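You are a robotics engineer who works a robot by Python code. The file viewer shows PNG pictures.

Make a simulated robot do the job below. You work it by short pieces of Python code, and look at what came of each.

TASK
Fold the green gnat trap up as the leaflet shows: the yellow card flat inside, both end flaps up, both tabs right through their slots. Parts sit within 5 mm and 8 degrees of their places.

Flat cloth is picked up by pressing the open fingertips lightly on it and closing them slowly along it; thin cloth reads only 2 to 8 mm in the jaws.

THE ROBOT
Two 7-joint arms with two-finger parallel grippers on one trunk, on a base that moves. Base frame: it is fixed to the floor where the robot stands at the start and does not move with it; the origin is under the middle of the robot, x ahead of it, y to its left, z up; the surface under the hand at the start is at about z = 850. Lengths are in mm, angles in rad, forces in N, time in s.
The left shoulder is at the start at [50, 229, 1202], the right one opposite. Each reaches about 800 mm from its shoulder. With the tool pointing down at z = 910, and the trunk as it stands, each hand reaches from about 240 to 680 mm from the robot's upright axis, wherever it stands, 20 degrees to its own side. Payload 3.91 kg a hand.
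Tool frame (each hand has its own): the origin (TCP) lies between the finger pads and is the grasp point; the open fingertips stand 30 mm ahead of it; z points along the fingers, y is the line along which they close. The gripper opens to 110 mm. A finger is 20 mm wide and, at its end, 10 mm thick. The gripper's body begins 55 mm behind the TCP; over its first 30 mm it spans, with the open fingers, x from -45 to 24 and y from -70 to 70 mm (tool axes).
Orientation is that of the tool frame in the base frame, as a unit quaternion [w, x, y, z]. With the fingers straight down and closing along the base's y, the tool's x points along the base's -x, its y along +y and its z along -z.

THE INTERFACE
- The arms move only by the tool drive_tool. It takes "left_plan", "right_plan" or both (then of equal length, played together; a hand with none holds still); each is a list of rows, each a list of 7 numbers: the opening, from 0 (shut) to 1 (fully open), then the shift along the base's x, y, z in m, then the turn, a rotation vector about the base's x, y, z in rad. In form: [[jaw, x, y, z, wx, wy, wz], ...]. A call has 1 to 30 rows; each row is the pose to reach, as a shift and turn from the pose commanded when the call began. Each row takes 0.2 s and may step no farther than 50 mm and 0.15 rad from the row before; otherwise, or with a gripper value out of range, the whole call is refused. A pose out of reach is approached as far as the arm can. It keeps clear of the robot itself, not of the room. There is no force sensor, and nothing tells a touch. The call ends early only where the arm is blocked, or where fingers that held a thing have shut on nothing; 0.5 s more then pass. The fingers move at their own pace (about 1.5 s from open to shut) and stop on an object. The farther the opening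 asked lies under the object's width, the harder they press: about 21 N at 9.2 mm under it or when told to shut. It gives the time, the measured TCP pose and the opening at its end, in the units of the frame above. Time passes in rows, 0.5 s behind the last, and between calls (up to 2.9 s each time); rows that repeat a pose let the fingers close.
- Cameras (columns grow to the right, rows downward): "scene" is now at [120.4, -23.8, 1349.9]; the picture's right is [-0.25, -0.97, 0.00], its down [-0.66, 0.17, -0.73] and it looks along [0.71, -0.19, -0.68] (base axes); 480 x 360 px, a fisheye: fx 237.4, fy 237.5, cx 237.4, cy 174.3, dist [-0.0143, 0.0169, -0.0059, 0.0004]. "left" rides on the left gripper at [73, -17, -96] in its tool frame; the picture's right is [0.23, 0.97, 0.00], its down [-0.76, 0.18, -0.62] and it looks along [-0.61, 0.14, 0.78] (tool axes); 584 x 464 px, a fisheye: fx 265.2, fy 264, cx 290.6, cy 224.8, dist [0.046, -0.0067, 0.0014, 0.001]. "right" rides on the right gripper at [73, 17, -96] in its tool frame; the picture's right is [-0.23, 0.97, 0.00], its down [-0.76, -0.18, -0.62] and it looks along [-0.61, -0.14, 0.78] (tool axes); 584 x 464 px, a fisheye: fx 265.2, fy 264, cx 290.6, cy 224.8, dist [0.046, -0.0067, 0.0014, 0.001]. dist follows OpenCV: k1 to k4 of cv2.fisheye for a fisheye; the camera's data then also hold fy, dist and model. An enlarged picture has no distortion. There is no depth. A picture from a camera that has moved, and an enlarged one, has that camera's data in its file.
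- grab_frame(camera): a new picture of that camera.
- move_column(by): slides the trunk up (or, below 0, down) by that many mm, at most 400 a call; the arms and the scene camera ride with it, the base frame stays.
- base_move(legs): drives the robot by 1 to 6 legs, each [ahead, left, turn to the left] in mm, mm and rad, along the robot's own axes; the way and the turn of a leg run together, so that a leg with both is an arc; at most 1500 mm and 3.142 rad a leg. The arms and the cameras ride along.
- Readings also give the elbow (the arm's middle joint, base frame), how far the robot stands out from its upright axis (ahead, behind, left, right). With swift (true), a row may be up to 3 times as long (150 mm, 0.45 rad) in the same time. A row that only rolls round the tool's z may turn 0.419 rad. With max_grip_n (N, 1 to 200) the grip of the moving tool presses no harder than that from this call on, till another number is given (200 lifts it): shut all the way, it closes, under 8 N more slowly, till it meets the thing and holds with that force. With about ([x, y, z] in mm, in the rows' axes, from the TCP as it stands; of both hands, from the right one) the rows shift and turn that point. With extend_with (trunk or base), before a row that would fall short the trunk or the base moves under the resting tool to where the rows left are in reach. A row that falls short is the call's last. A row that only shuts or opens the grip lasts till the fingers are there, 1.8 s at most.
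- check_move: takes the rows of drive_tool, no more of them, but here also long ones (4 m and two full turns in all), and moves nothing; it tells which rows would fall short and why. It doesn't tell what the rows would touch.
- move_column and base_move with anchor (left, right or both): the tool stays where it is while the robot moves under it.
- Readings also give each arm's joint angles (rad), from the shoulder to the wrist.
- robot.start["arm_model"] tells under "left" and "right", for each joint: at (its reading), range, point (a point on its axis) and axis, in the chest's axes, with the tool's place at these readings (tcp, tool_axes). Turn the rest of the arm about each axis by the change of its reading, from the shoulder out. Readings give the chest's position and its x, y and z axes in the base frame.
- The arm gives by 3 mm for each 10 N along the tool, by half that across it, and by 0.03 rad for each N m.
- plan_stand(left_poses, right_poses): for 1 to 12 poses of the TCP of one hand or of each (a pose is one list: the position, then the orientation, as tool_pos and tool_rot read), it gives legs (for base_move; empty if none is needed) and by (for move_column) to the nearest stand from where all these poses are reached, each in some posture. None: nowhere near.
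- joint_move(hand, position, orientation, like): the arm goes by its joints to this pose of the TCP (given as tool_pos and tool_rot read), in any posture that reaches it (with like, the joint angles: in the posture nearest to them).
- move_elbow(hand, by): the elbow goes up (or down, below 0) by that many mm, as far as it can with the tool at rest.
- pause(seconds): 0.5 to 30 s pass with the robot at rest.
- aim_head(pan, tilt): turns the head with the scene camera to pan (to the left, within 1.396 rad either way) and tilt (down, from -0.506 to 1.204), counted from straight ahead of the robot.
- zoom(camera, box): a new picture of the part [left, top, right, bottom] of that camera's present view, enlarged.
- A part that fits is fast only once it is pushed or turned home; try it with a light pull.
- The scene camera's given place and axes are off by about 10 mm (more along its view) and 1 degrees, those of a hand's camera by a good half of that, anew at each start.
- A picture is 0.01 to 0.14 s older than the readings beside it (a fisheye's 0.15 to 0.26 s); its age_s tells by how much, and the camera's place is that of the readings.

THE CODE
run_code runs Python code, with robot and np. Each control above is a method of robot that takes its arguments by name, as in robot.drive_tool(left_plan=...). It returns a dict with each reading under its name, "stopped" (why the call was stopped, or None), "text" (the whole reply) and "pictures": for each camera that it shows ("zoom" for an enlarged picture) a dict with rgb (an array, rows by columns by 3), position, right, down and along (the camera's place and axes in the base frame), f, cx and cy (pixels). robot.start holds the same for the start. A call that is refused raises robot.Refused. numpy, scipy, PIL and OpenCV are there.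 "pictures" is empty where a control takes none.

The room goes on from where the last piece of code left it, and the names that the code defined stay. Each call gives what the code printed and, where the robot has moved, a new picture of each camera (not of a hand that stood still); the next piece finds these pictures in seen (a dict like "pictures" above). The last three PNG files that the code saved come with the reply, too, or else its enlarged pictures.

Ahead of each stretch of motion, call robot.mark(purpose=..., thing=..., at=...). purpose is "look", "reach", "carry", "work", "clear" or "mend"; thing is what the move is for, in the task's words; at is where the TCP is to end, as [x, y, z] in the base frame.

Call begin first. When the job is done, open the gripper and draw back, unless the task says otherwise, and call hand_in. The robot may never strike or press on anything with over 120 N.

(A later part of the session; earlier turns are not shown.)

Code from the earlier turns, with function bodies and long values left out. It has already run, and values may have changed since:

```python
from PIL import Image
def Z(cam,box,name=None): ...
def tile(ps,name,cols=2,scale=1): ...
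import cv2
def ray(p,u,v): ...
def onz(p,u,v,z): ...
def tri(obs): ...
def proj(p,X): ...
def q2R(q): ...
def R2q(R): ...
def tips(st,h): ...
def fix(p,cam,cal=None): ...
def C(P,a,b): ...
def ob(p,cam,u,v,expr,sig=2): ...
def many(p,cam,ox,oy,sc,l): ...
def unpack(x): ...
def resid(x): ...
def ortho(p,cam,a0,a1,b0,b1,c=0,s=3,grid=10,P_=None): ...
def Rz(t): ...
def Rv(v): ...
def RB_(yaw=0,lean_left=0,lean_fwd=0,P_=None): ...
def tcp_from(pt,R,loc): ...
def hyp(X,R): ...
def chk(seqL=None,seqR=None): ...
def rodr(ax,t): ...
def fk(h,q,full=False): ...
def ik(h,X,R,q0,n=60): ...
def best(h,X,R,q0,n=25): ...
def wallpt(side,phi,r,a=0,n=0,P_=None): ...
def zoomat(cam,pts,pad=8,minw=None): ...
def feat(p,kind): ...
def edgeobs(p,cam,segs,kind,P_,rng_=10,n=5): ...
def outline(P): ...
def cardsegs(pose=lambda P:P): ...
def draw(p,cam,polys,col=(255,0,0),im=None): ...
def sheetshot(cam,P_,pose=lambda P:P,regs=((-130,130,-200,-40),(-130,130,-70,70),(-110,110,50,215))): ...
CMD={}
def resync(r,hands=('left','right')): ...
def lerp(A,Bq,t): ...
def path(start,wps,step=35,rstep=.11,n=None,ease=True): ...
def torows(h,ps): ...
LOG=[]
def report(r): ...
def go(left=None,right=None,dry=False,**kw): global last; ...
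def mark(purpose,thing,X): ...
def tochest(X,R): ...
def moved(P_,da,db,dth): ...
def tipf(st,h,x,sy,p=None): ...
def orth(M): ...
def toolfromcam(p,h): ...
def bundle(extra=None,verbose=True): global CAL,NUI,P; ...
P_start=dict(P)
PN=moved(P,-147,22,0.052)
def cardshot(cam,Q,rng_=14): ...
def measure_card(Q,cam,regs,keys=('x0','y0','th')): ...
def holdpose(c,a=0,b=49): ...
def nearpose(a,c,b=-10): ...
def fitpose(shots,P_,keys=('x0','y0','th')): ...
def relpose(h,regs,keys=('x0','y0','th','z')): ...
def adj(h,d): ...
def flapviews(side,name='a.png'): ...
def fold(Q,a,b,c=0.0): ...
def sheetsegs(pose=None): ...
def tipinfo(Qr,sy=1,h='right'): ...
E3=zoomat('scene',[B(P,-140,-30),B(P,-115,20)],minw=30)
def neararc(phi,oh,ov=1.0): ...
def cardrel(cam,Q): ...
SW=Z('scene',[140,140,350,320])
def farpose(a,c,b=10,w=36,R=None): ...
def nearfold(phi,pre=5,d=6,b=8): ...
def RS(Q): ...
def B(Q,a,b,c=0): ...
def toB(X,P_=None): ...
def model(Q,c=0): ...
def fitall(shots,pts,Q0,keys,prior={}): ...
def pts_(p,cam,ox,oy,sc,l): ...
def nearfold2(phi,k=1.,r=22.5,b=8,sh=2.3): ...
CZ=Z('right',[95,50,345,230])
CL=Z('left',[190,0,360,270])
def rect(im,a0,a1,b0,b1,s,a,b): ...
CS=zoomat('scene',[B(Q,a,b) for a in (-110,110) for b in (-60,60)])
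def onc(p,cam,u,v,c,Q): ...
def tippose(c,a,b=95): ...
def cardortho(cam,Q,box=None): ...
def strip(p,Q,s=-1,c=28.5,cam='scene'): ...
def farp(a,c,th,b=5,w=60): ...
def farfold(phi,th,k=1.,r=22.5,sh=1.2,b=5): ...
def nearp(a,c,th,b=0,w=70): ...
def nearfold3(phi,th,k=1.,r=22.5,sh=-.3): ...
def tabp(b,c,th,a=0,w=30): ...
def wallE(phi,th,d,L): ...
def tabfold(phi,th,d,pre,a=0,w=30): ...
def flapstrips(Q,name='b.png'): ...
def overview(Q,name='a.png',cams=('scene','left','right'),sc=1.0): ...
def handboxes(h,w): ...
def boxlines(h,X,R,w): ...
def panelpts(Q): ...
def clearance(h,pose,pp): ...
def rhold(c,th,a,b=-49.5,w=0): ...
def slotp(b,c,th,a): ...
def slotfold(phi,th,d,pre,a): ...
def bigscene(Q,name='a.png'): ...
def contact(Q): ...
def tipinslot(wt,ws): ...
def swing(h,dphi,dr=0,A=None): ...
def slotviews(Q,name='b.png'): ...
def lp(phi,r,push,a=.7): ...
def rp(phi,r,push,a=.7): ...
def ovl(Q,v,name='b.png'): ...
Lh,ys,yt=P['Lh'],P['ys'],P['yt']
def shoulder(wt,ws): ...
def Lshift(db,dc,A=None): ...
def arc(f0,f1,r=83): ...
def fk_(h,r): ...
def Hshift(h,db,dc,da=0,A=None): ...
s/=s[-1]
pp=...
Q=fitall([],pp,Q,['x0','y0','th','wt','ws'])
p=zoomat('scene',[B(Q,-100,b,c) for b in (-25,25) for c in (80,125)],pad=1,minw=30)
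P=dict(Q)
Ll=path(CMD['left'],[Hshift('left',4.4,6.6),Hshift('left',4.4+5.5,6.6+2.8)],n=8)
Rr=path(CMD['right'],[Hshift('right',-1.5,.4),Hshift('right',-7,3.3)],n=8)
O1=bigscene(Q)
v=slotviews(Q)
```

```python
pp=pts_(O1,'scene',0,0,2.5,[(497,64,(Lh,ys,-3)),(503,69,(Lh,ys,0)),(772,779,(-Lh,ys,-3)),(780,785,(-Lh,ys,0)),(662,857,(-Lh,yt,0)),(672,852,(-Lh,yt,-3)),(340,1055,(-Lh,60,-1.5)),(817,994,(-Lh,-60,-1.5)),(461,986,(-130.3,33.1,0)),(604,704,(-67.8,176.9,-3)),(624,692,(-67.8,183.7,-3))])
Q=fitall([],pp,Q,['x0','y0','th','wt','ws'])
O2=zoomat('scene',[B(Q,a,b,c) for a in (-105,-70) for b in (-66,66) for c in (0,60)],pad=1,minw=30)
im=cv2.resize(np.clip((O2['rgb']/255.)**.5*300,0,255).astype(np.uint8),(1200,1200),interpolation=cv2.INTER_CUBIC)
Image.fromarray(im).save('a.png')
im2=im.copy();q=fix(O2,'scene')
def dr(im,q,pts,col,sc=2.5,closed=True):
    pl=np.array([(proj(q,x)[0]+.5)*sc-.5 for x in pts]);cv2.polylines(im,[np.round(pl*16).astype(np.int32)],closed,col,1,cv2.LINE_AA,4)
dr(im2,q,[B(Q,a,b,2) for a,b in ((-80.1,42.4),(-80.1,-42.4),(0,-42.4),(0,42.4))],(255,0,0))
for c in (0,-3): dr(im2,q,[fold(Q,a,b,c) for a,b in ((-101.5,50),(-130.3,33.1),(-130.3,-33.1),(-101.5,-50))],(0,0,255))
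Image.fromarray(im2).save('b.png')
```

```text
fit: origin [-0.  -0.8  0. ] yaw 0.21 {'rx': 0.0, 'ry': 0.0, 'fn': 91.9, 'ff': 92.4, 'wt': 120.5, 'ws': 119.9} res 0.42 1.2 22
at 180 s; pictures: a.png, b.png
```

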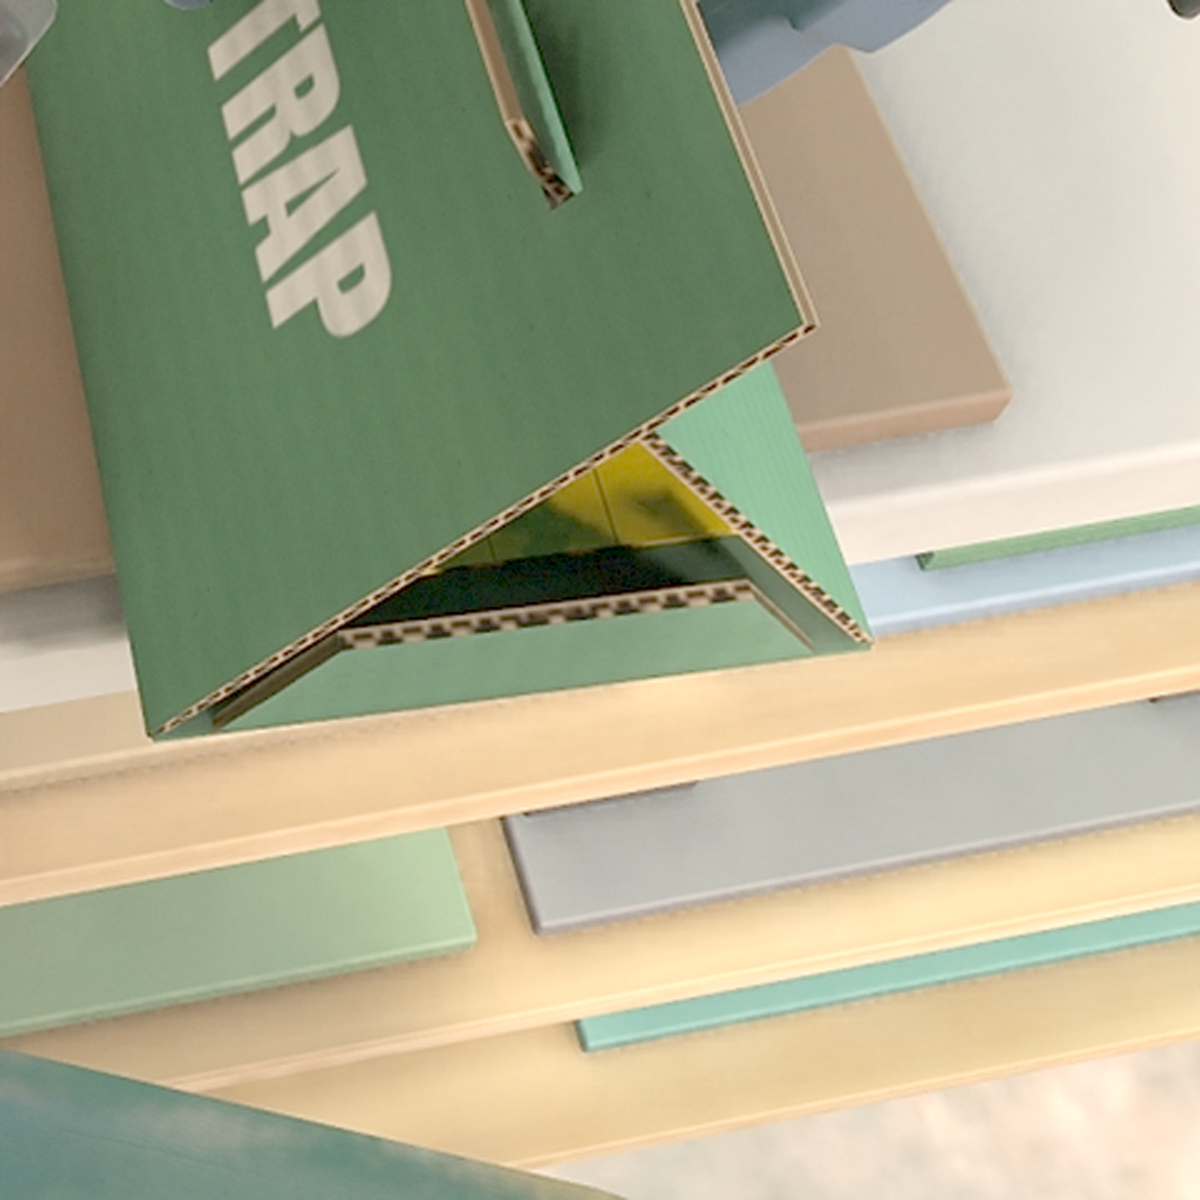

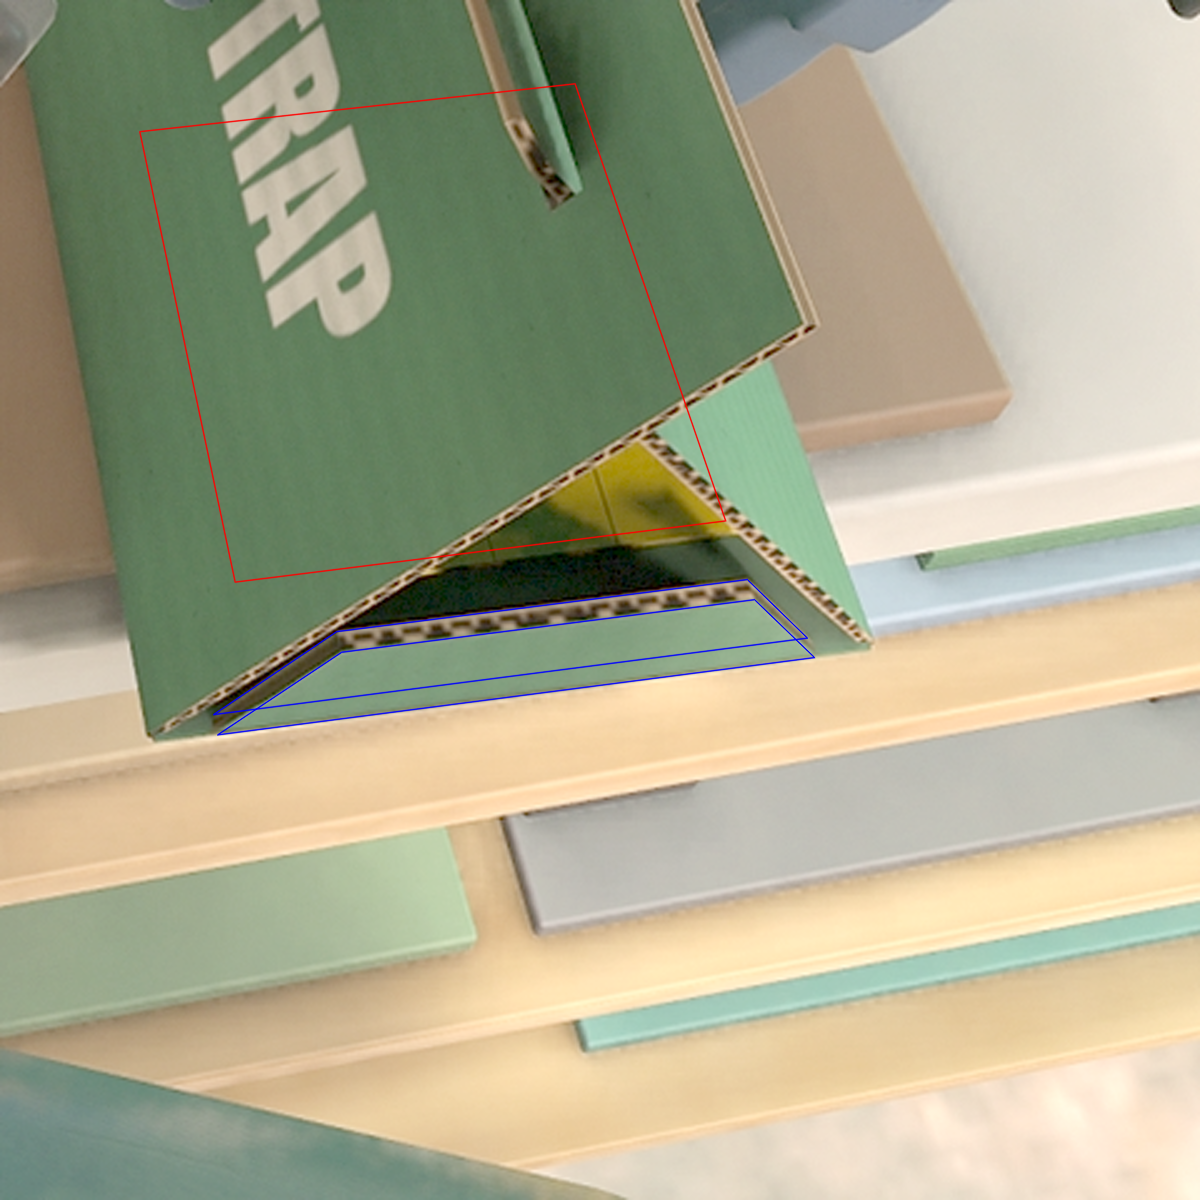

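```python
def unp(q,u,v,c,sc=2.5,Q_=None):
    u=(u+.5)/sc-.5;v=(v+.5)/sc-.5
    d=np.array(q['right'])*(u-q['cx'])/q['f']+np.array(q['down'])*(v-q['cy'])/q['f']+np.array(q['along'])
    o=np.array(q['position']);return toB(o+d*(P['z']+c-o[2])/d[2],Q_ or Q)
for u,v_ in ((619,545),(595,470),(495,562),(737,534),(560,555),(430,572)): print((u,v_),unp(q,u,v_,2.3).round(1))
import os,glob
print([(f,int(os.path.getmtime(f))%100000) for f in sorted(glob.glob('*.png'),key=os.path.getmtime)])
pics=[k for k,x in globals().items() if isinstance(x,dict) and 'rgb' in x];print(pics)
def yel(p):
    a=p['rgb'].astype(int);return int(((a[...,0]>120)&(a[...,1]>100)&(a[...,2]<60)).sum())
print({k:yel(globals()[k]) for k in pics})
```

```text
(619, 545) [-81.9 -23.1   2.3]
(595, 470) [-69.7 -23.1   2.3]
(495, 562) [-82.2  -1.6   2.3]
(737, 534) [-82.5 -43.5   2.3]
(560, 555) [-82.3 -12.8   2.3]
(430, 572) [-82.4   9.6   2.3]
[('c.png', 19741), ('a.png', 19774), ('b.png', 19775)]
['p', 'R1', 'R2', 'S1', 'S2', 'S3', 'S4', 'RA', 'RB', 'RC', 'RD', 'LA', 'LB', 'LC', 'LD', 'SA', 'SB', 'SC', 'SD', 'F1', 'F2', 'F3', 'F4', 'F5', 'F6', 'F7', 'F8', 'SM', 'RT', 'ST', 'LS', 'SS', 'G1', 'G2', 'G3', 'G4', 'G5', 'G6', 'q', 'K1', 'K2', 'K3', 'K4', 'T1', 'T2', 'T3', 'T4', 'K5', 'pL', 'E1', 'E2', 'T', 'E3', 'SW', 'CZ', 'CL', 'CS', 'N1', 'N2', 'N3', 'N4', 'N', 'qr', 'qs', 'O1', 'O2', 'H1', 'H2', 'LH', 'RH', 'lf']
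{'p': 11, 'R1': 0, 'R2': 15852, 'S1': 0, 'S2': 0, 'S3': 0, 'S4': 58831, 'RA': 0, 'RB': 0, 'RC': 0, 'RD': 0, 'LA': 0, 'LB': 0, 'LC': 0, 'LD': 919, 'SA': 7785, 'SB': 1344, 'SC': 31431, 'SD': 2, 'F1': 0, 'F2': 0, 'F3': 0, 'F4': 0, 'F5': 225, 'F6': 38411, 'F7': 0, 'F8': 0, 'SM': 600, 'RT': 0, 'ST': 0, 'LS': 0, 'SS': 0, 'G1': 0, 'G2': 0, 'G3': 0, 'G4': 0, 'G5': 79, 'G6': 79, 'q': 65, 'K1': 48008, 'K2': 88055, 'K3': 70058, 'K4': 116920, 'T1': 0, 'T2': 0, 'T3': 0, 'T4': 49090, 'K5': 132488, 'pL': 35028, 'E1': 0, 'E2': 155827, 'T': 0, 'E3': 3329, 'SW': 3036, 'CZ': 65961, 'CL': 65596, 'CS': 5762, 'N1': 33304, 'N2': 36159, 'N3': 0, 'N4': 73, 'N': 38821, 'qr': 50711, 'qs': 42811, 'O1': 21, 'O2': 65, 'H1': 0, 'H2': 14157, 'LH': 0, 'RH': 0, 'lf': 684}
at 180 s; pictures: none, as the robot has not moved
```

```python
for i,(c,r) in enumerate(LOG):
    print(i,r['clock'],np.round(r['left_tool_pos']).astype(int),int(r['left_gripper_width']),np.round(r['right_tool_pos']).astype(int),int(r['right_gripper_width']),list(r['pictures'].keys()))
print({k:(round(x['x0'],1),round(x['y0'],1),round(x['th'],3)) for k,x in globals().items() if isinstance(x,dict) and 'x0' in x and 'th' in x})
for nm,(u,v_,c) in dict(board_r=(1008,392,-3),board_m=(805,420,-3),board_l=(110,550,-3),ctr_r=(1200,445,-15),ctr_m=(820,490,-15),ctr_l=(120,635,-15)).items(): print(nm,unp(q,u,v_,c).round(1))
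```

```text
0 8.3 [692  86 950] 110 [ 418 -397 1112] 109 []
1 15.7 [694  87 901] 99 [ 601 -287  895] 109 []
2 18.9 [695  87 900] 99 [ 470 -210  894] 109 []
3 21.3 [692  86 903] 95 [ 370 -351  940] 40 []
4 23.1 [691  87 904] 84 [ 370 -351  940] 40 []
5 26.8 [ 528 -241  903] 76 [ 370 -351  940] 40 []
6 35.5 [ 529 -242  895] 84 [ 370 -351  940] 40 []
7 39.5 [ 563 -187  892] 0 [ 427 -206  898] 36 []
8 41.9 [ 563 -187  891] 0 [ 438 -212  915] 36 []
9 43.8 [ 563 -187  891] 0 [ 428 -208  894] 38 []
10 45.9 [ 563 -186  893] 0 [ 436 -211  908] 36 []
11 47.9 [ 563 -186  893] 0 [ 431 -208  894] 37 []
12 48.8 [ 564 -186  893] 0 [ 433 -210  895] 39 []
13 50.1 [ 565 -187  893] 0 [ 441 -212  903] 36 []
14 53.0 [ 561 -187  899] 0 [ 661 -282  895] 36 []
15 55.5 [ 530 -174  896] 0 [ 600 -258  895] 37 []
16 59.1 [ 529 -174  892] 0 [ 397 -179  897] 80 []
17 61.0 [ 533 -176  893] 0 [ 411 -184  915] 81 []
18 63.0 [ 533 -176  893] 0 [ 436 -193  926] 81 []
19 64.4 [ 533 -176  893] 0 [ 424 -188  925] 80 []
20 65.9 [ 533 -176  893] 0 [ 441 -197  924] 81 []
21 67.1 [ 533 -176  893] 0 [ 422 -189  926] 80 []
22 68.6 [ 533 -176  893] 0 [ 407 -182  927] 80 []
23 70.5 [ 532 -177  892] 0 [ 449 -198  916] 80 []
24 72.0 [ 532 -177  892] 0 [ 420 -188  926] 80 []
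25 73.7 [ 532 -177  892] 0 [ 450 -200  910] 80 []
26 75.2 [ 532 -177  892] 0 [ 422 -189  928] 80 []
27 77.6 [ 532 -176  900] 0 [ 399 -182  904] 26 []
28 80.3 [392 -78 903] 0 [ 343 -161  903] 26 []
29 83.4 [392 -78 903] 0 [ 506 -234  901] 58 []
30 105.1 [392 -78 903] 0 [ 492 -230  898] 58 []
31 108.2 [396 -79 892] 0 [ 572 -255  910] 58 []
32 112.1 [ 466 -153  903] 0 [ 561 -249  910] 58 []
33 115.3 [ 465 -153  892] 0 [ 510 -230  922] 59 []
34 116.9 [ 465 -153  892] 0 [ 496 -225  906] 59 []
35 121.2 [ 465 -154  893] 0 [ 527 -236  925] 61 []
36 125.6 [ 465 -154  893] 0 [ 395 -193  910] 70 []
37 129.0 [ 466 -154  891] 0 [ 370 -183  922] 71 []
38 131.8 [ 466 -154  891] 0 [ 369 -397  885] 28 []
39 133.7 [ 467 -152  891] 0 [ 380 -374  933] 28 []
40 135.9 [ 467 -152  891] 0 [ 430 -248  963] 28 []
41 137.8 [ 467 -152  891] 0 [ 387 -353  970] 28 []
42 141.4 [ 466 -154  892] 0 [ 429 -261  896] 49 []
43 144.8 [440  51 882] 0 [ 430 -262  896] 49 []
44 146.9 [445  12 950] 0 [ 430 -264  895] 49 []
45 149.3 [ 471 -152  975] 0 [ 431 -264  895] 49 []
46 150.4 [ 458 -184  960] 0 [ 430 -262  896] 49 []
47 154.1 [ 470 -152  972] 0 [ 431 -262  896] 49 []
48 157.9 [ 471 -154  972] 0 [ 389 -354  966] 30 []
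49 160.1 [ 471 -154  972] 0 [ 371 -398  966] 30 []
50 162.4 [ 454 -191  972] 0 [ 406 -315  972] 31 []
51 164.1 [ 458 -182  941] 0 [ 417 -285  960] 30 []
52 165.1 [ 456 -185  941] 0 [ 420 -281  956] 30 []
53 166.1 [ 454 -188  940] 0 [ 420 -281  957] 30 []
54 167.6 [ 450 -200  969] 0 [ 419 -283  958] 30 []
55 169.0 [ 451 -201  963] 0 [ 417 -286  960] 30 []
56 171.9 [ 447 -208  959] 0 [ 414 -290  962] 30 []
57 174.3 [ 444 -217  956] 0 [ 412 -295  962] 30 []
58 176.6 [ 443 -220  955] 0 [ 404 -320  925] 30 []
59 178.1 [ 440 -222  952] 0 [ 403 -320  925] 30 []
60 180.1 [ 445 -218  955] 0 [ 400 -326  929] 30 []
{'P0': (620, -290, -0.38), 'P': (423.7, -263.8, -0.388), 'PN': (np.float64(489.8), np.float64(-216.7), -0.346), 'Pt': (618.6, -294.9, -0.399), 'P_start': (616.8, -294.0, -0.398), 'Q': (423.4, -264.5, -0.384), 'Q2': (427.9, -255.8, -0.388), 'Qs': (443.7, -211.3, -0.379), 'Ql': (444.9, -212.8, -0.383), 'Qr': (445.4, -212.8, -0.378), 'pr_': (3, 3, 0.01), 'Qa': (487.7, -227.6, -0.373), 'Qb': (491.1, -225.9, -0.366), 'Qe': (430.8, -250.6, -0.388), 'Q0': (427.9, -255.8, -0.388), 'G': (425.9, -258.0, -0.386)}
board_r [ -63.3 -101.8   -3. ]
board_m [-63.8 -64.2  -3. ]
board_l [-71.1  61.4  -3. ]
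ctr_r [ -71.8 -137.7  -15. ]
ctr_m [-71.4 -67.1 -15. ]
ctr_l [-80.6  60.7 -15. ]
at 180 s; pictures: none, as the robot has not moved
```

```python
ims=[]
for k in ['K1','K2','K3','K4','T4','K5','pL','E2','SW','CZ','CL','CS','N1','N2','N','H2']:
    p_=globals()[k];print(k,np.round(p_['position']),p_['rgb'].shape)
    im=cv2.resize(p_['rgb'],(375,375),interpolation=cv2.INTER_AREA).copy();cv2.putText(im,k,(5,25),0,.8,(255,255,255),2);ims.append(im)
tile(ims,'a.png',4,1)
```

```text
K1 [ 256.  -53. 1350.] (480, 480, 3)
K2 [ 483.  -68. 1240.] (584, 584, 3)
K3 [ 352. -362. 1208.] (584, 584, 3)
K4 [ 620.  105. 1045.] (584, 584, 3)
T4 [ 255.  -52. 1350.] (480, 480, 3)
K5 [623. 105. 995.] (584, 584, 3)
pL [ 456. -228.  992.] (464, 584, 3)
E2 [416. -79. 984.] (584, 584, 3)
SW [ 256.  -53. 1347.] (480, 480, 3)
CZ [ 354. -241. 1013.] (584, 584, 3)
CL [ 482. -100.  973.] (584, 584, 3)
CS [ 256.  -53. 1350.] (480, 480, 3)
N1 [ 256.  -53. 1349.] (480, 480, 3)
N2 [ 471. -300.  999.] (584, 584, 3)
N [ 255.  -52. 1348.] (480, 480, 3)
H2 [ 256.  -52. 1349.] (480, 480, 3)
at 180 s; pictures: a.png
```

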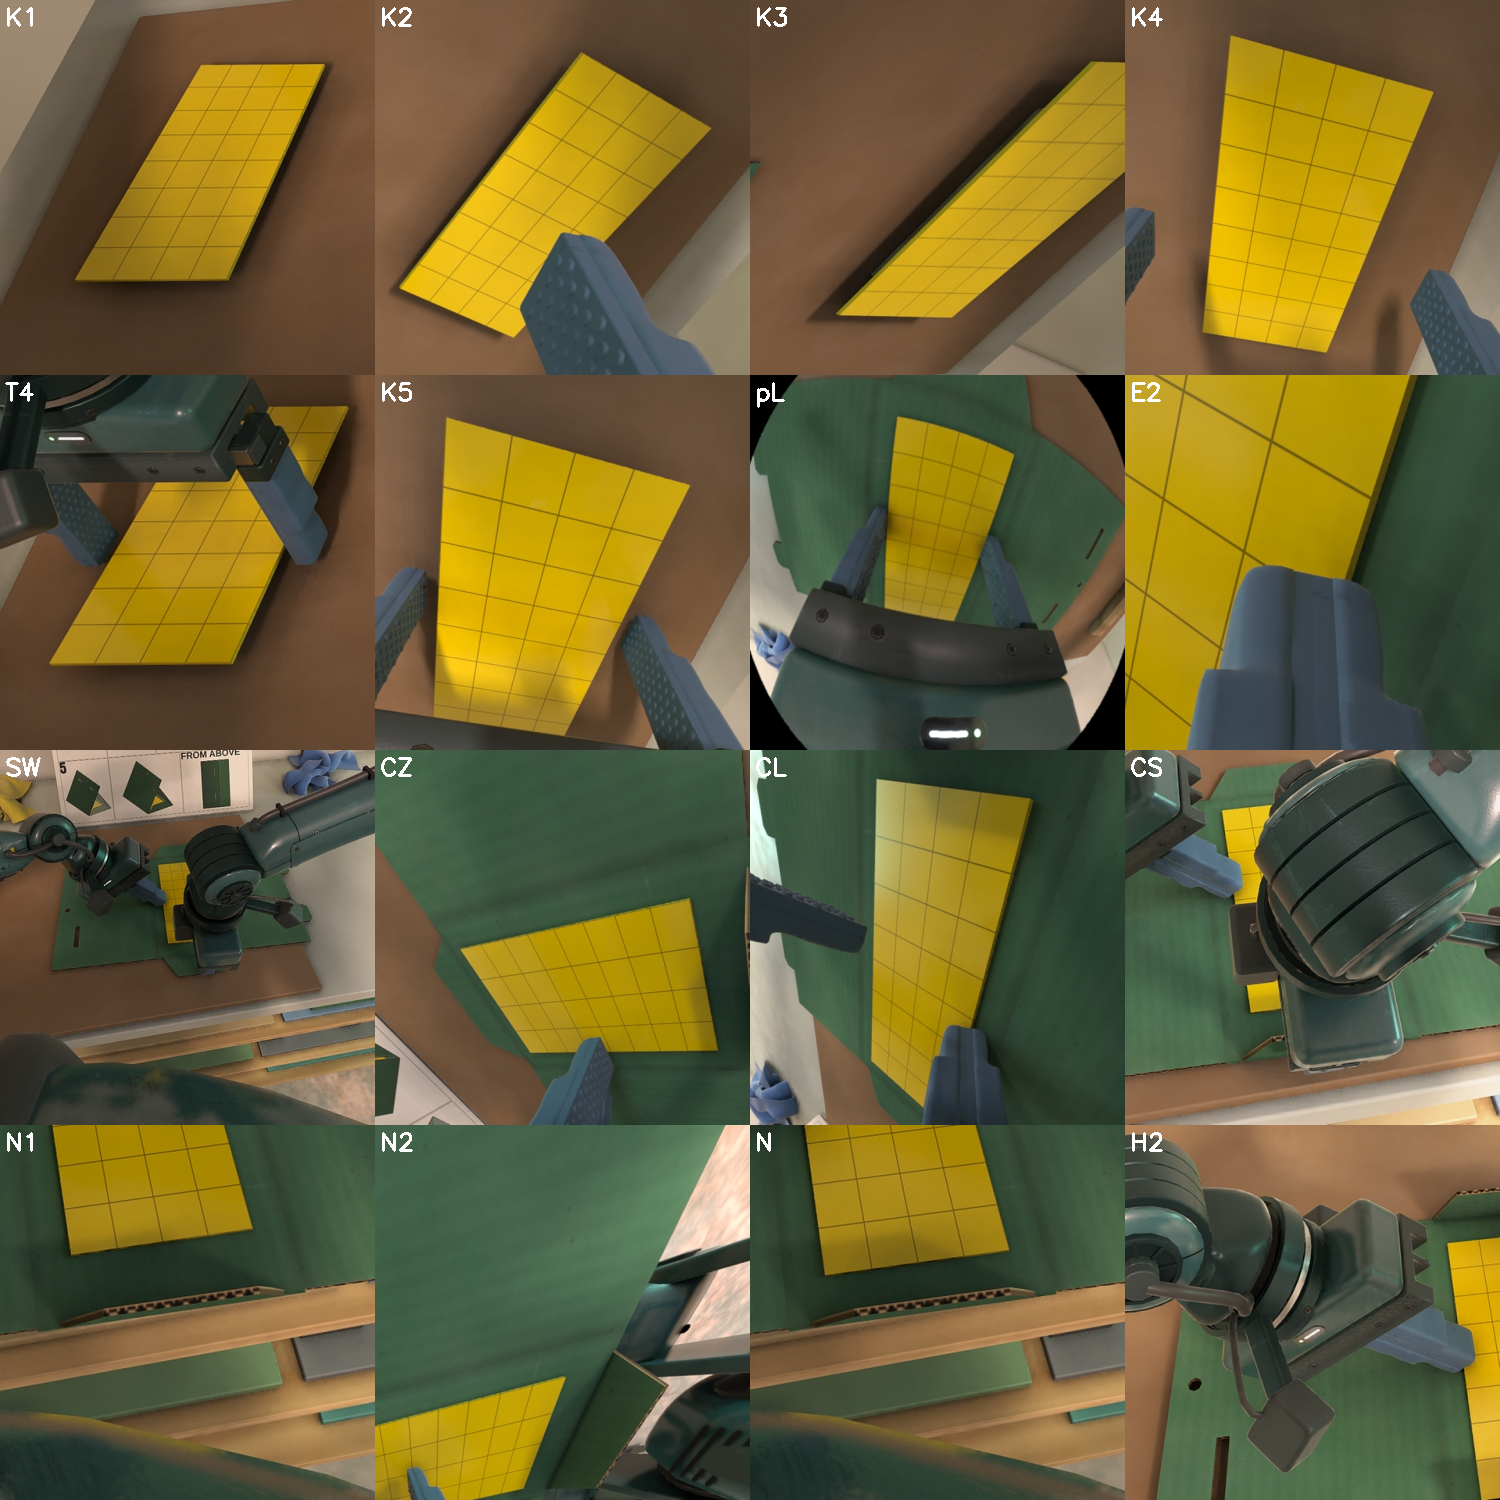

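```python
ims=[rect(ortho(p_,cam,-135,135,-70,70,c=1.5,s=3,P_=PN),-135,135,-70,70,3,80,42.5) for p_,cam in ((CZ,'right'),(CL,'left'),(CS,'scene'))]
ims=[np.clip((i/255.)**.6*280,0,255).astype(np.uint8) for i in ims]
Image.fromarray(np.hstack(ims)).save('a.png')
```

```text
at 180 s; pictures: a.png
```

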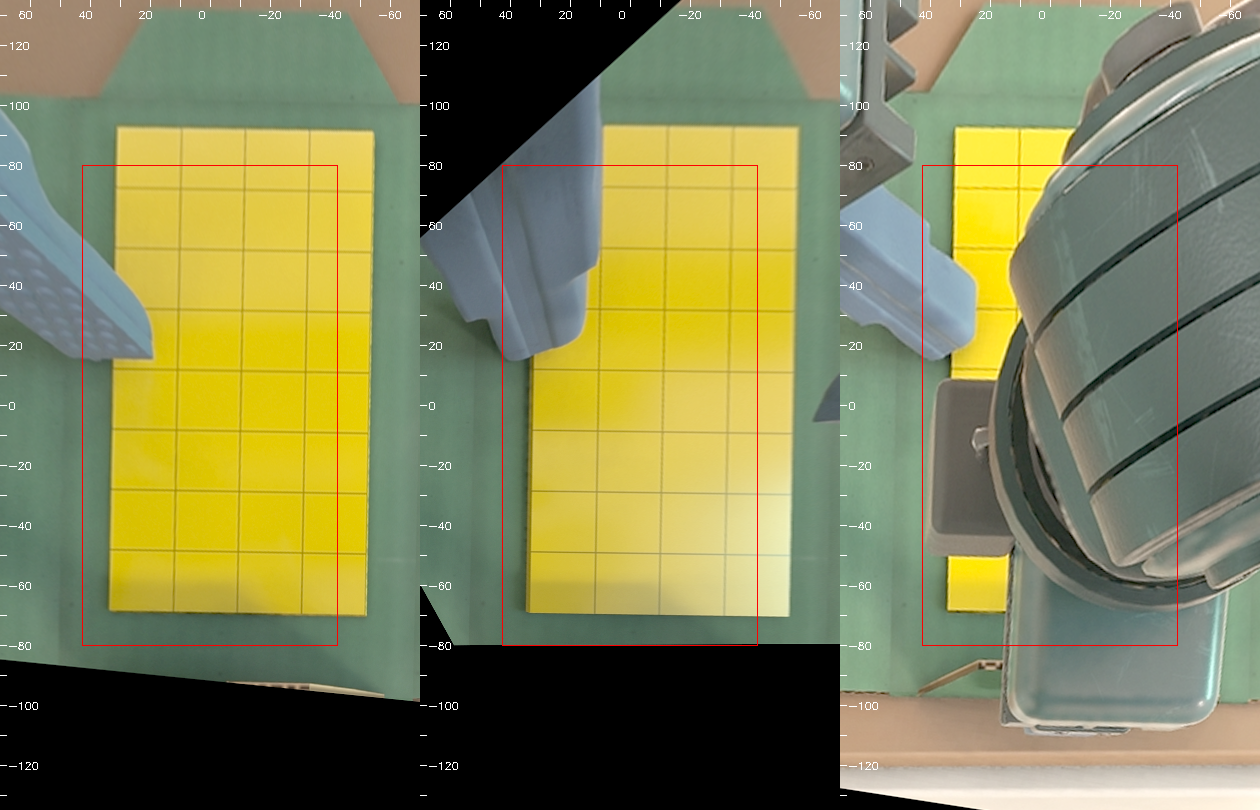

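```python
ims=[rect(ortho(p_,cam,-135,135,-70,70,c=1.5,s=3,P_=PN),-135,135,-70,70,3,80,42.5) for p_,cam in ((SW,'scene'),(E3,'scene' if E3['position'][2]>1300 else 'left'))]
print(np.round(E3['position']))
ims=[np.clip((i/255.)**.6*280,0,255).astype(np.uint8) for i in ims]
Image.fromarray(np.hstack(ims)).save('a.png')
W=Z('scene',[120,110,400,320]);Image.fromarray(cv2.resize(W['rgb'],(960,960),interpolation=cv2.INTER_CUBIC)).save('b.png')
```

```text
[ 255.  -52. 1348.]
at 180 s; pictures: a.png, b.png
```

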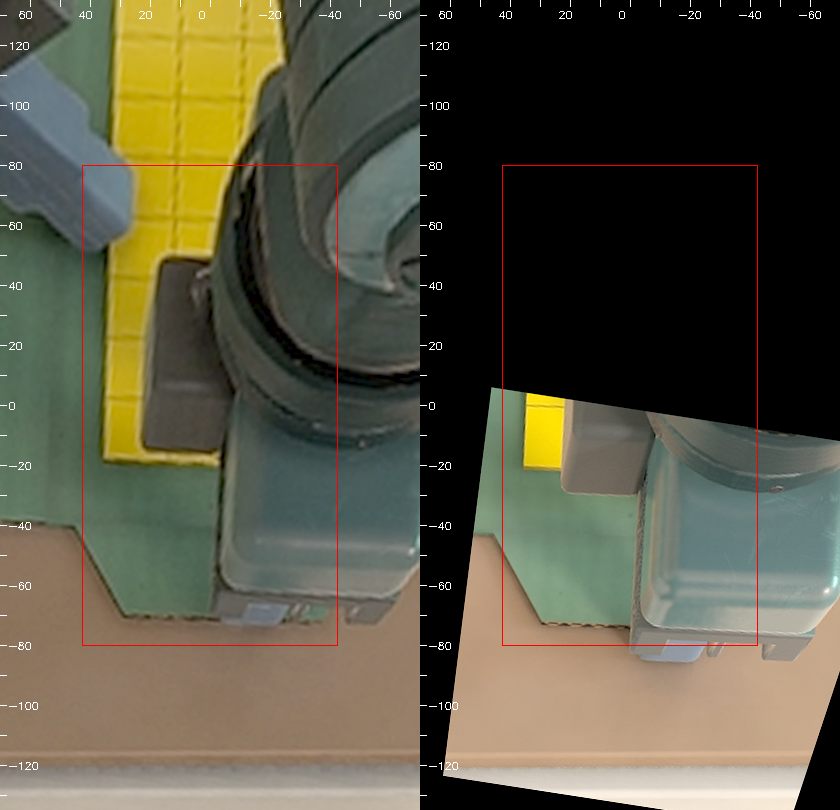

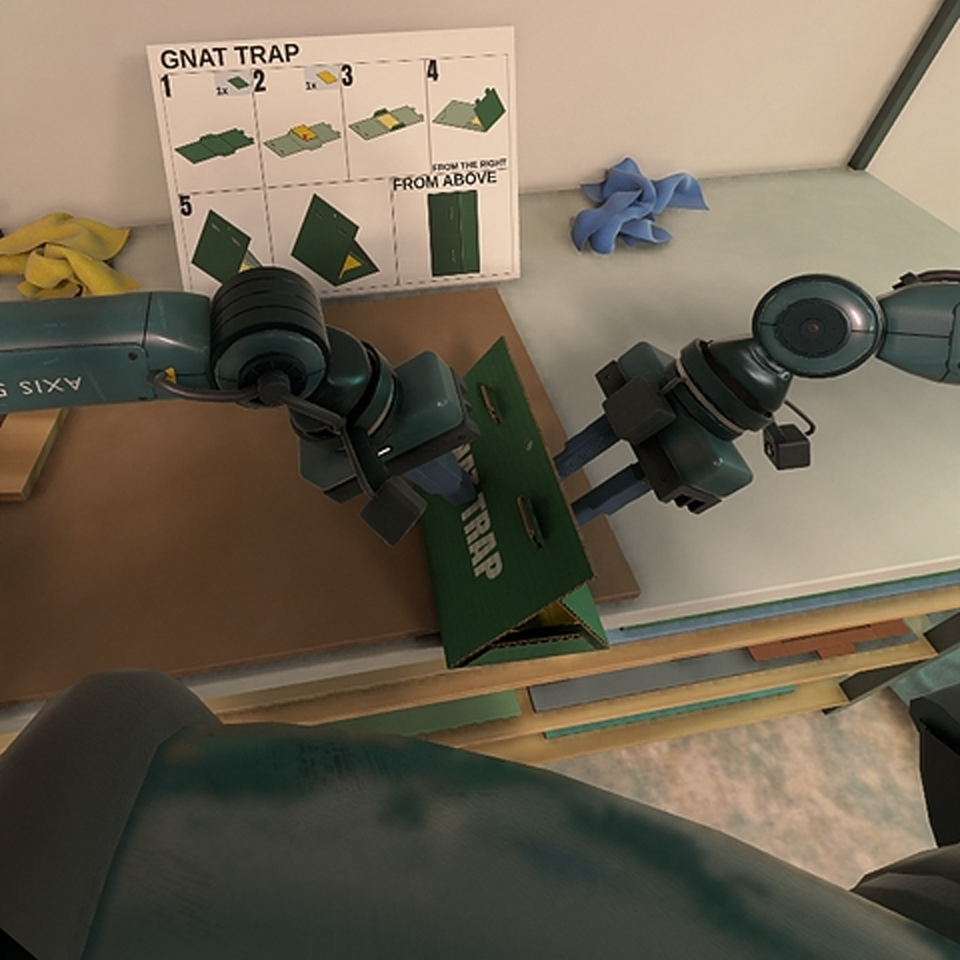

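```python
P=dict(Q)
L0=Hshift('left',0,-1,A=lp(119.9,81,3.2,1.7));R0=Hshift('right',0,-1,A=rp(120.5,50,1.8,1.7))
da,db=178,42
s=np.cumsum([.15,.4,.7,.9]+[1]*9+[.9,.7,.4,.15]);s/=s[-1]
Ll=path(CMD['left'],[L0],n=4)+[Hshift('left',db*x,0,da*x,A=L0) for x in s]
Rr=path(CMD['right'],[R0],n=4)+[Hshift('right',db*x,0,da*x,A=R0) for x in s]
print(toB(Ll[3][0]),toB(Rr[3][0]),Ll[-1][0],Rr[-1][0])
mark('carry','green gnat trap',Ll[-1][0])
r=go(left=Ll,right=Rr)
if r:
    Q=moved(P,da,db,0);O1=bigscene(Q)
```

```text
[ 1.79 43.55 85.91] [  1.61 -59.76  59.47] [ 622.1  -252.62  950.51] [ 583.19 -348.33  924.07]
left abc [177.7  87.7  87.3] err [-2.1  2.2  1.4] rot err deg [ 0.04 -0.15  0.27] w 0.1 q [ 1.34  0.03 -1.5   1.   -1.35  1.07 -2.44]
right abc [179.8 -19.2  60.9] err [ 0.1 -1.4  1.4] rot err deg [-0.12  0.03  0.35] w 30.5 q [ 1.57  0.94 -1.96  1.5   2.22 -0.87 -1.22]
chest [145.0, -0.4, 1200.8] stopped None
at 185 s; pictures: scene, right, left, a.png
```

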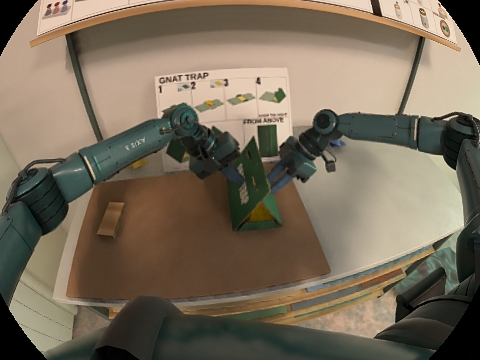

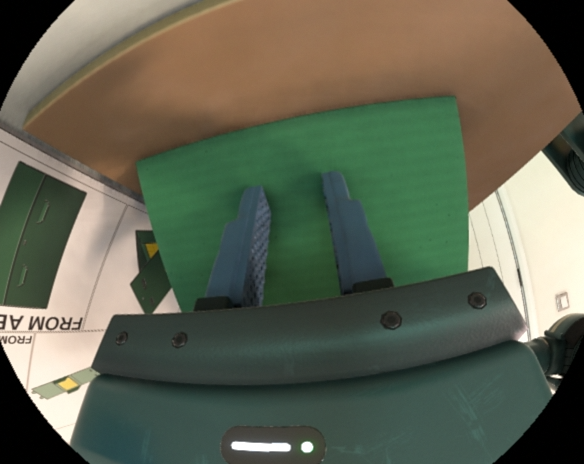

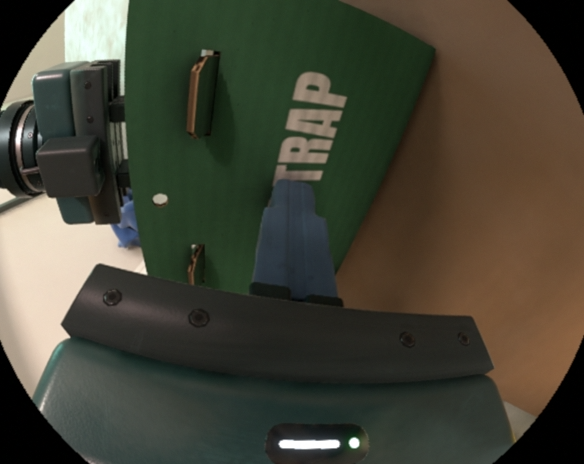

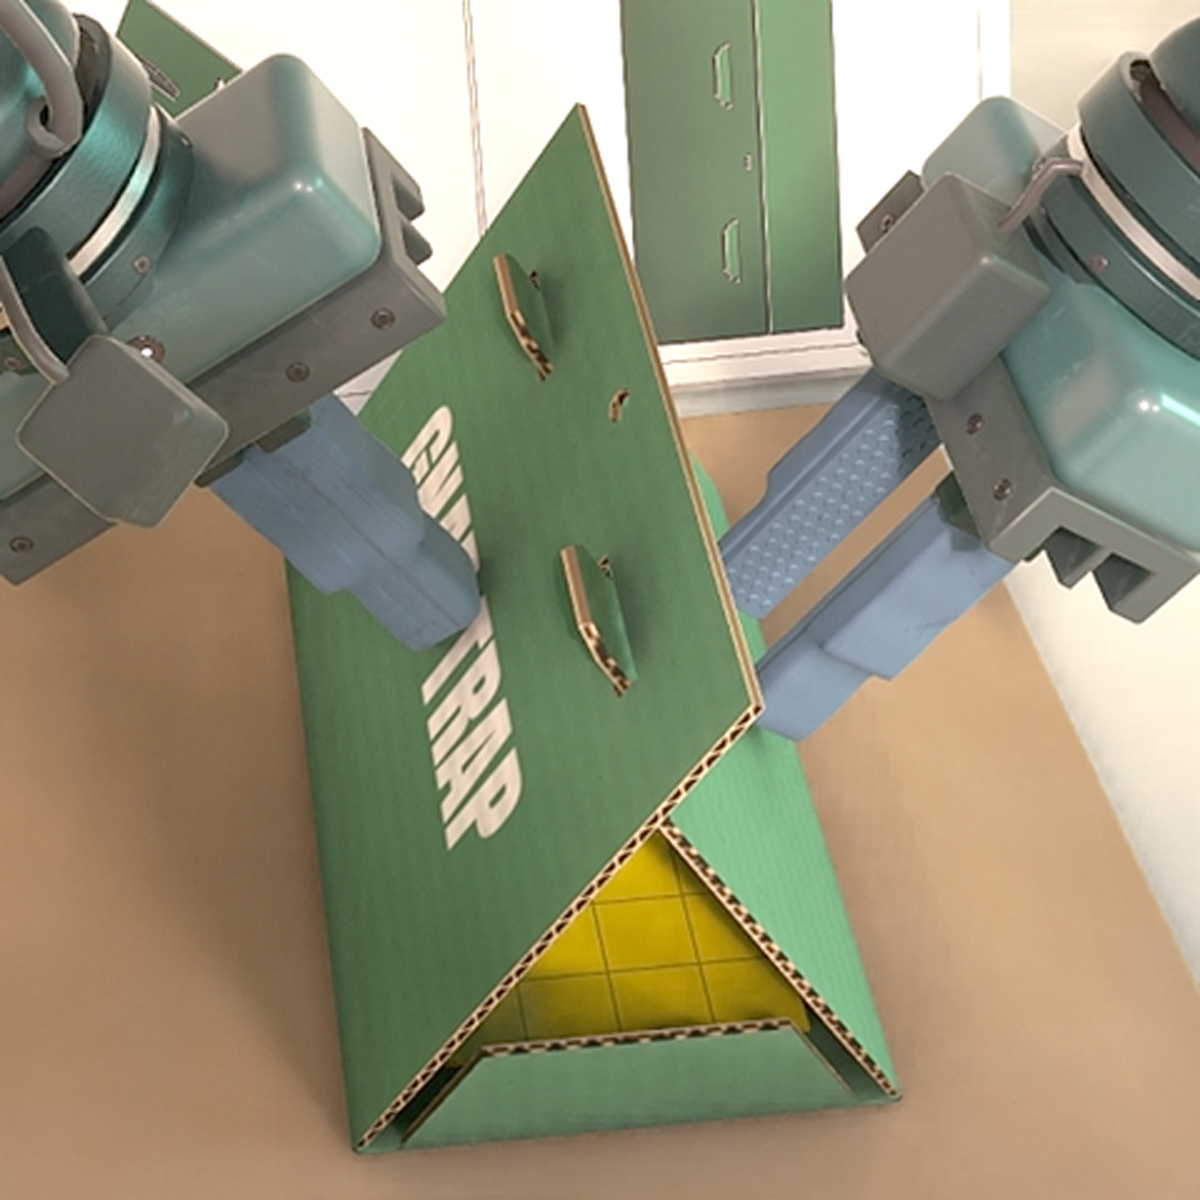

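```python
pp=pts_(O1,'scene',0,0,2.5,[(578,102,(Lh,ys,-3)),(585,107,(Lh,ys,0)),(753,703,(-Lh,ys,-3)),(764,709,(-Lh,ys,0)),(659,828,(-Lh,yt,0)),(670,822,(-Lh,yt,-3)),(359,1150,(-Lh,60,-1.5)),(899,1099,(-Lh,-60,-1.5)),(482,1046,(-130.3,33.1,0)),(483,1056,(-130.3,33.1,-3)),(792,1018,(-130.3,-33.1,0)),(795,1028,(-130.3,-33.1,-3)),(618,697,(-67.8,176.9,-3)),(636,678,(-67.8,183.7,-3))])
Q=fitall([],pp,Q,['x0','y0','th','wt','ws','fn'])
q=fix(O1,'scene')
for u,v_ in ((608,971),(700,962),(596,904),(684,896),(520,979),(808,1030)): print((u,v_),unp(q,u,v_,2.3).round(1))
print('start offset',toB(B(P_start,0,0),Q).round(1))
print('board far edge',unp(q,700,417,-3).round(0),'leaflet foot',unp(q,760,378,-15).round(0))
qw=fix(W,'scene')
for nm,(u,v_,c) in dict(leaf_r=(521,278,-15),leaf_l=(183,295,-15),rag_near=(610,252,-15),rag_l=(572,235,-15),rag_r=(708,207,-15),wallfoot=(760,175,-15)).items(): print(nm,unp(qw,u,v_,c,sc=960/W['rgb'].shape[1]).round(0))
```

```text
fit: origin [177.1  40.9   0. ] yaw -0.2 {'rx': 0.0, 'ry': 0.0, 'fn': 92.9, 'ff': 92.4, 'wt': 120.7, 'ws': 119.8} res 0.37 0.9 28
(608, 971) [-61.4  -1.2   2.3]
(700, 962) [-61.2 -22.7   2.3]
(596, 904) [-41.8  -1.7   2.3]
(684, 896) [-41.7 -22.8   2.3]
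(520, 979) [-61.4  19.2   2.3]
(808, 1030) [-82.6 -43.2   2.3]
start offset [13.3  4.4  0.1]
board far edge [135. -62.  -3.] leaflet foot [165. -88. -15.]
leaf_r [ 169. -169.  -15.]
leaf_l [183. 267. -15.]
rag_near [ 210. -308.  -15.]
rag_l [ 256. -270.  -15.]
rag_r [ 304. -501.  -15.]
wallfoot [ 386. -636.  -15.]
at 185 s; pictures: none, as the robot has not moved
```

```python
P=dict(Q)
s=np.cumsum([.12,.35,.7]+[1]*7+[.7,.3]);s/=s[-1]
def jaw(p_,j0,x): return (p_[0],p_[1],float(j0+(1-j0)*np.clip((x-.12)/.55,0,1)))
Ll=[jaw(Hshift('left',180*x,108*x,-10*x),0,x) for x in s]
Rr=[jaw(Hshift('right',-185*x,108*x,15*x),CMD['right'][2],x) for x in s]
pn=panelpts(P)
for i in (0,1,2,3,4,5,7,11): print(i,clearance('left',Ll[i],pn)['slot'],clearance('left',Ll[i],pn)['tab'],'|',clearance('right',Rr[i],pn)['tab'],clearance('right',Rr[i],pn)['slot'])
mark('clear','green gnat trap',Ll[-1][0])
r=go(left=Ll,right=Rr)
if r: O1=bigscene(Q)
```

```text
0 f- 1/rail 56 F- 30/rail 52 | f+ 1/rail 71 f+ 60/box 47
1 f- 8/rail 64 F- 36/rail 59 | f+ 8/rail 80 f+ 64/box 55
2 f- 24/rail 80 f- 44/rail 74 | f+ 24/rail 96 f+ 72/box 71
3 f- 42/rail 103 f- 50/rail 95 | f+ 48/rail 119 f+ 84/box 94
4 f- 60/rail 126 f- 56/rail 116 | f+ 71/rail 143 f+ 95/box 118
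5 f- 78/rail 149 f- 69/rail 138 | f+ 94/rail 166 f+ 108/box 141
7 f- 115/rail 194 f- 102/rail 183 | f+ 141/rail 213 f+ 142/box 187
11 f- 184/rail 263 f- 170/rail 251 | f+ 211/rail 283 f+ 202/rail 257
left abc [ -8.2 227.1 194.8] err [-0.8  2.4  0.9] rot err deg [ 0.04 -0.14 -0.09] w 109.9 q [ 1.48  0.5  -1.38  1.31 -1.2   1.32 -2.52]
right abc [  18.  -244.5  167.3] err [ 0.2 -0.9 -0.2] rot err deg [ 0.35 -0.24  0.16] w 110.2 q [ 1.74  1.18 -1.87  1.21  2.3  -1.39 -1.52]
chest [145.1, -0.0, 1200.2] stopped None
at 188 s; pictures: scene, right, left, a.png
```

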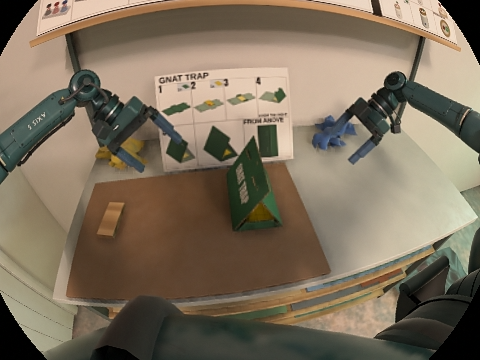

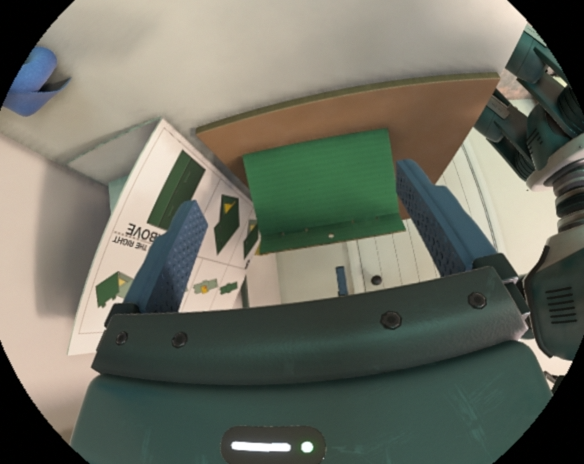

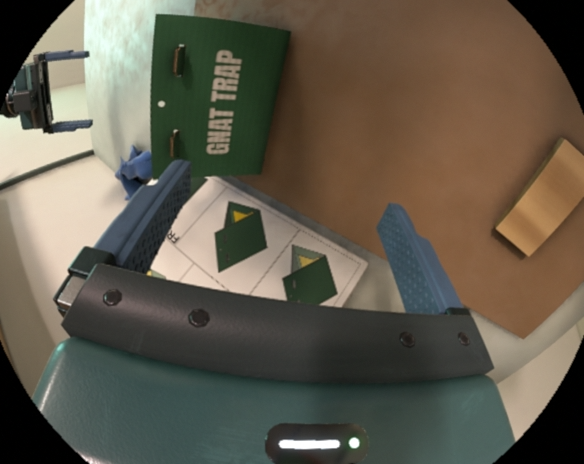

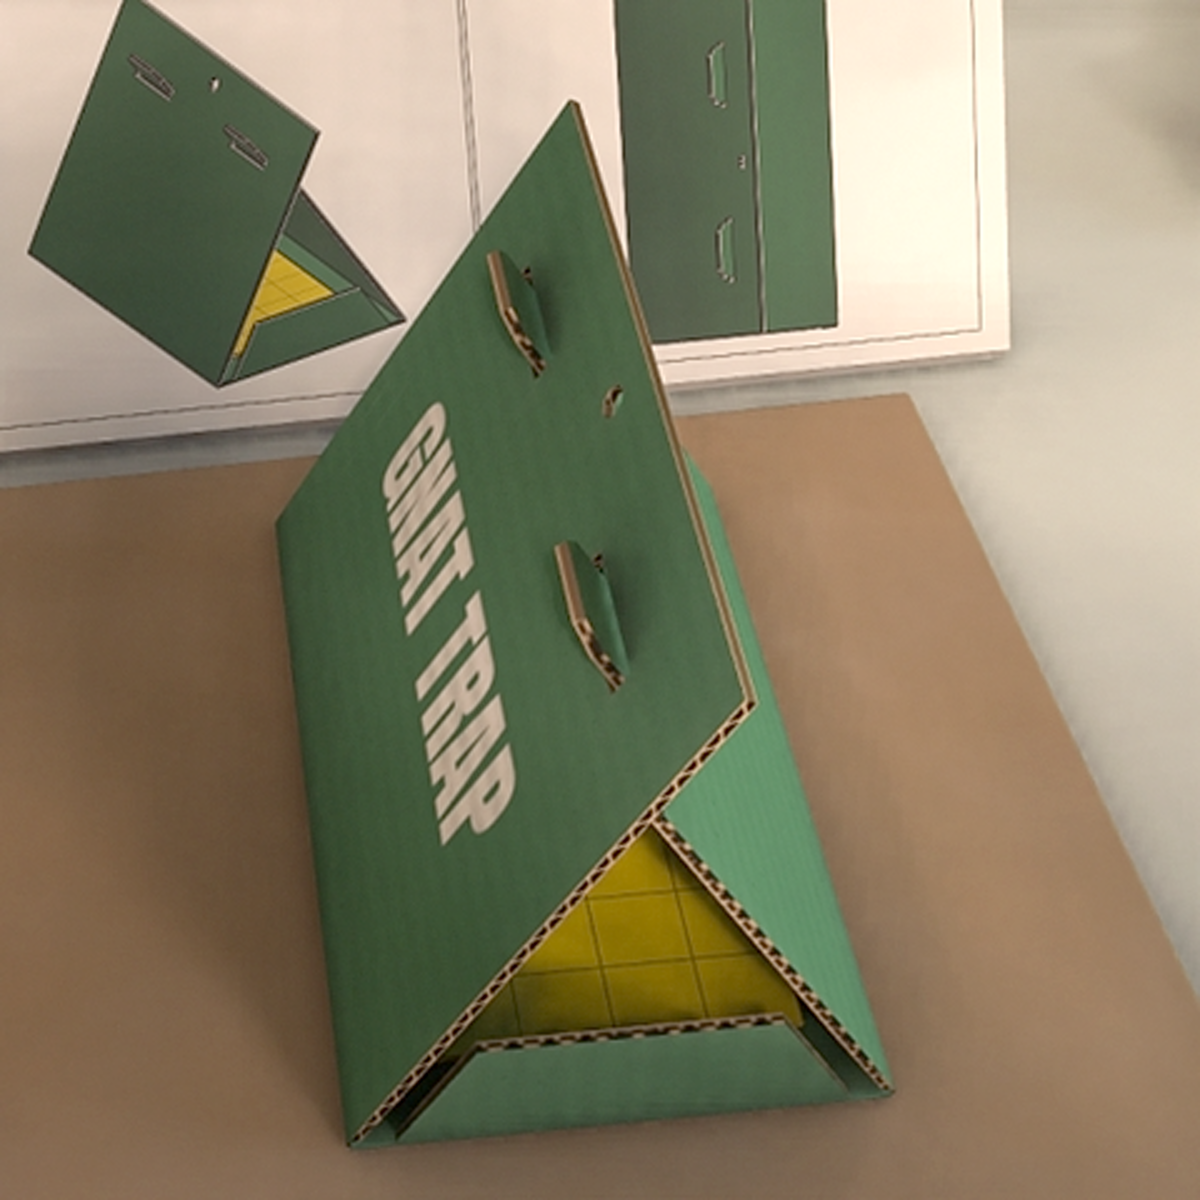

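```python
pp=pts_(O1,'scene',0,0,2.5,[(571,99,(Lh,ys,-3)),(578,104,(Lh,ys,0)),(746,699,(-Lh,ys,-3)),(757,705,(-Lh,ys,0)),(652,823,(-Lh,yt,0)),(663,817,(-Lh,yt,-3)),(352,1143,(-Lh,60,-1.5)),(891,1093,(-Lh,-60,-1.5)),(475,1041,(-130.3,33.1,0)),(476,1051,(-130.3,33.1,-3)),(785,1013,(-130.3,-33.1,0)),(788,1023,(-130.3,-33.1,-3)),(611,693,(-67.8,176.9,-3)),(629,674,(-67.8,183.7,-3)),(276,524,(Lh,60.5,-3))])
Q=fitall([],pp,Q,['x0','y0','th','wt','ws','fn']);print(shoulder(Q['wt'],Q['ws']))
q=fix(O1,'scene')
for u,v_ in ((601,966),(693,957),(589,899),(677,891),(801,1025)): print((u,v_),unp(q,u,v_,2.3).round(1))
a1=zoomat('right',[B(Q,a,b,c) for a in (-110,110) for b,c in ((-62,0),(-16,135))],pad=4)
a2=zoomat('right',[B(Q,a,b,c) for a in (80,130) for b,c in ((-62,0),(-30,55))],pad=4,minw=60)
ims=[np.clip((p_['rgb']/255.)**.7*290,0,255).astype(np.uint8).copy() for p_ in (a1,a2)]
G=dict(Q);G['ff']=82
dr(ims[1],fix(a2,'right'),[fold(G,a,b,-3) for a,b in ((101.5,50),(130.3,33.1),(130.3,-33.1),(101.5,-50))],(255,0,0),sc=1)
dr(ims[1],fix(a2,'right'),[fold(G,Lh,b,-3) for b in (-60.5,-170)],(0,0,255),sc=1)
Image.fromarray(np.hstack([i[::-1,::-1] for i in ims])).save('a.png')
```

```text
fit: origin [1.  0.2 0. ] yaw 0.08 {'rx': 0.0, 'ry': 0.0, 'fn': 92.7, 'ff': 92.4, 'wt': 120.6, 'ws': 119.9} res 0.38 1.1 30
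[(116.2, 0.2), (118.8, -1.2)]
(601, 966) [-61.3  -1.3   2.3]
(693, 957) [-61.1 -22.9   2.3]
(589, 899) [-41.6  -1.9   2.3]
(677, 891) [-41.6 -22.9   2.3]
(801, 1025) [-82.6 -43.3   2.3]
at 188 s; pictures: a.png
```

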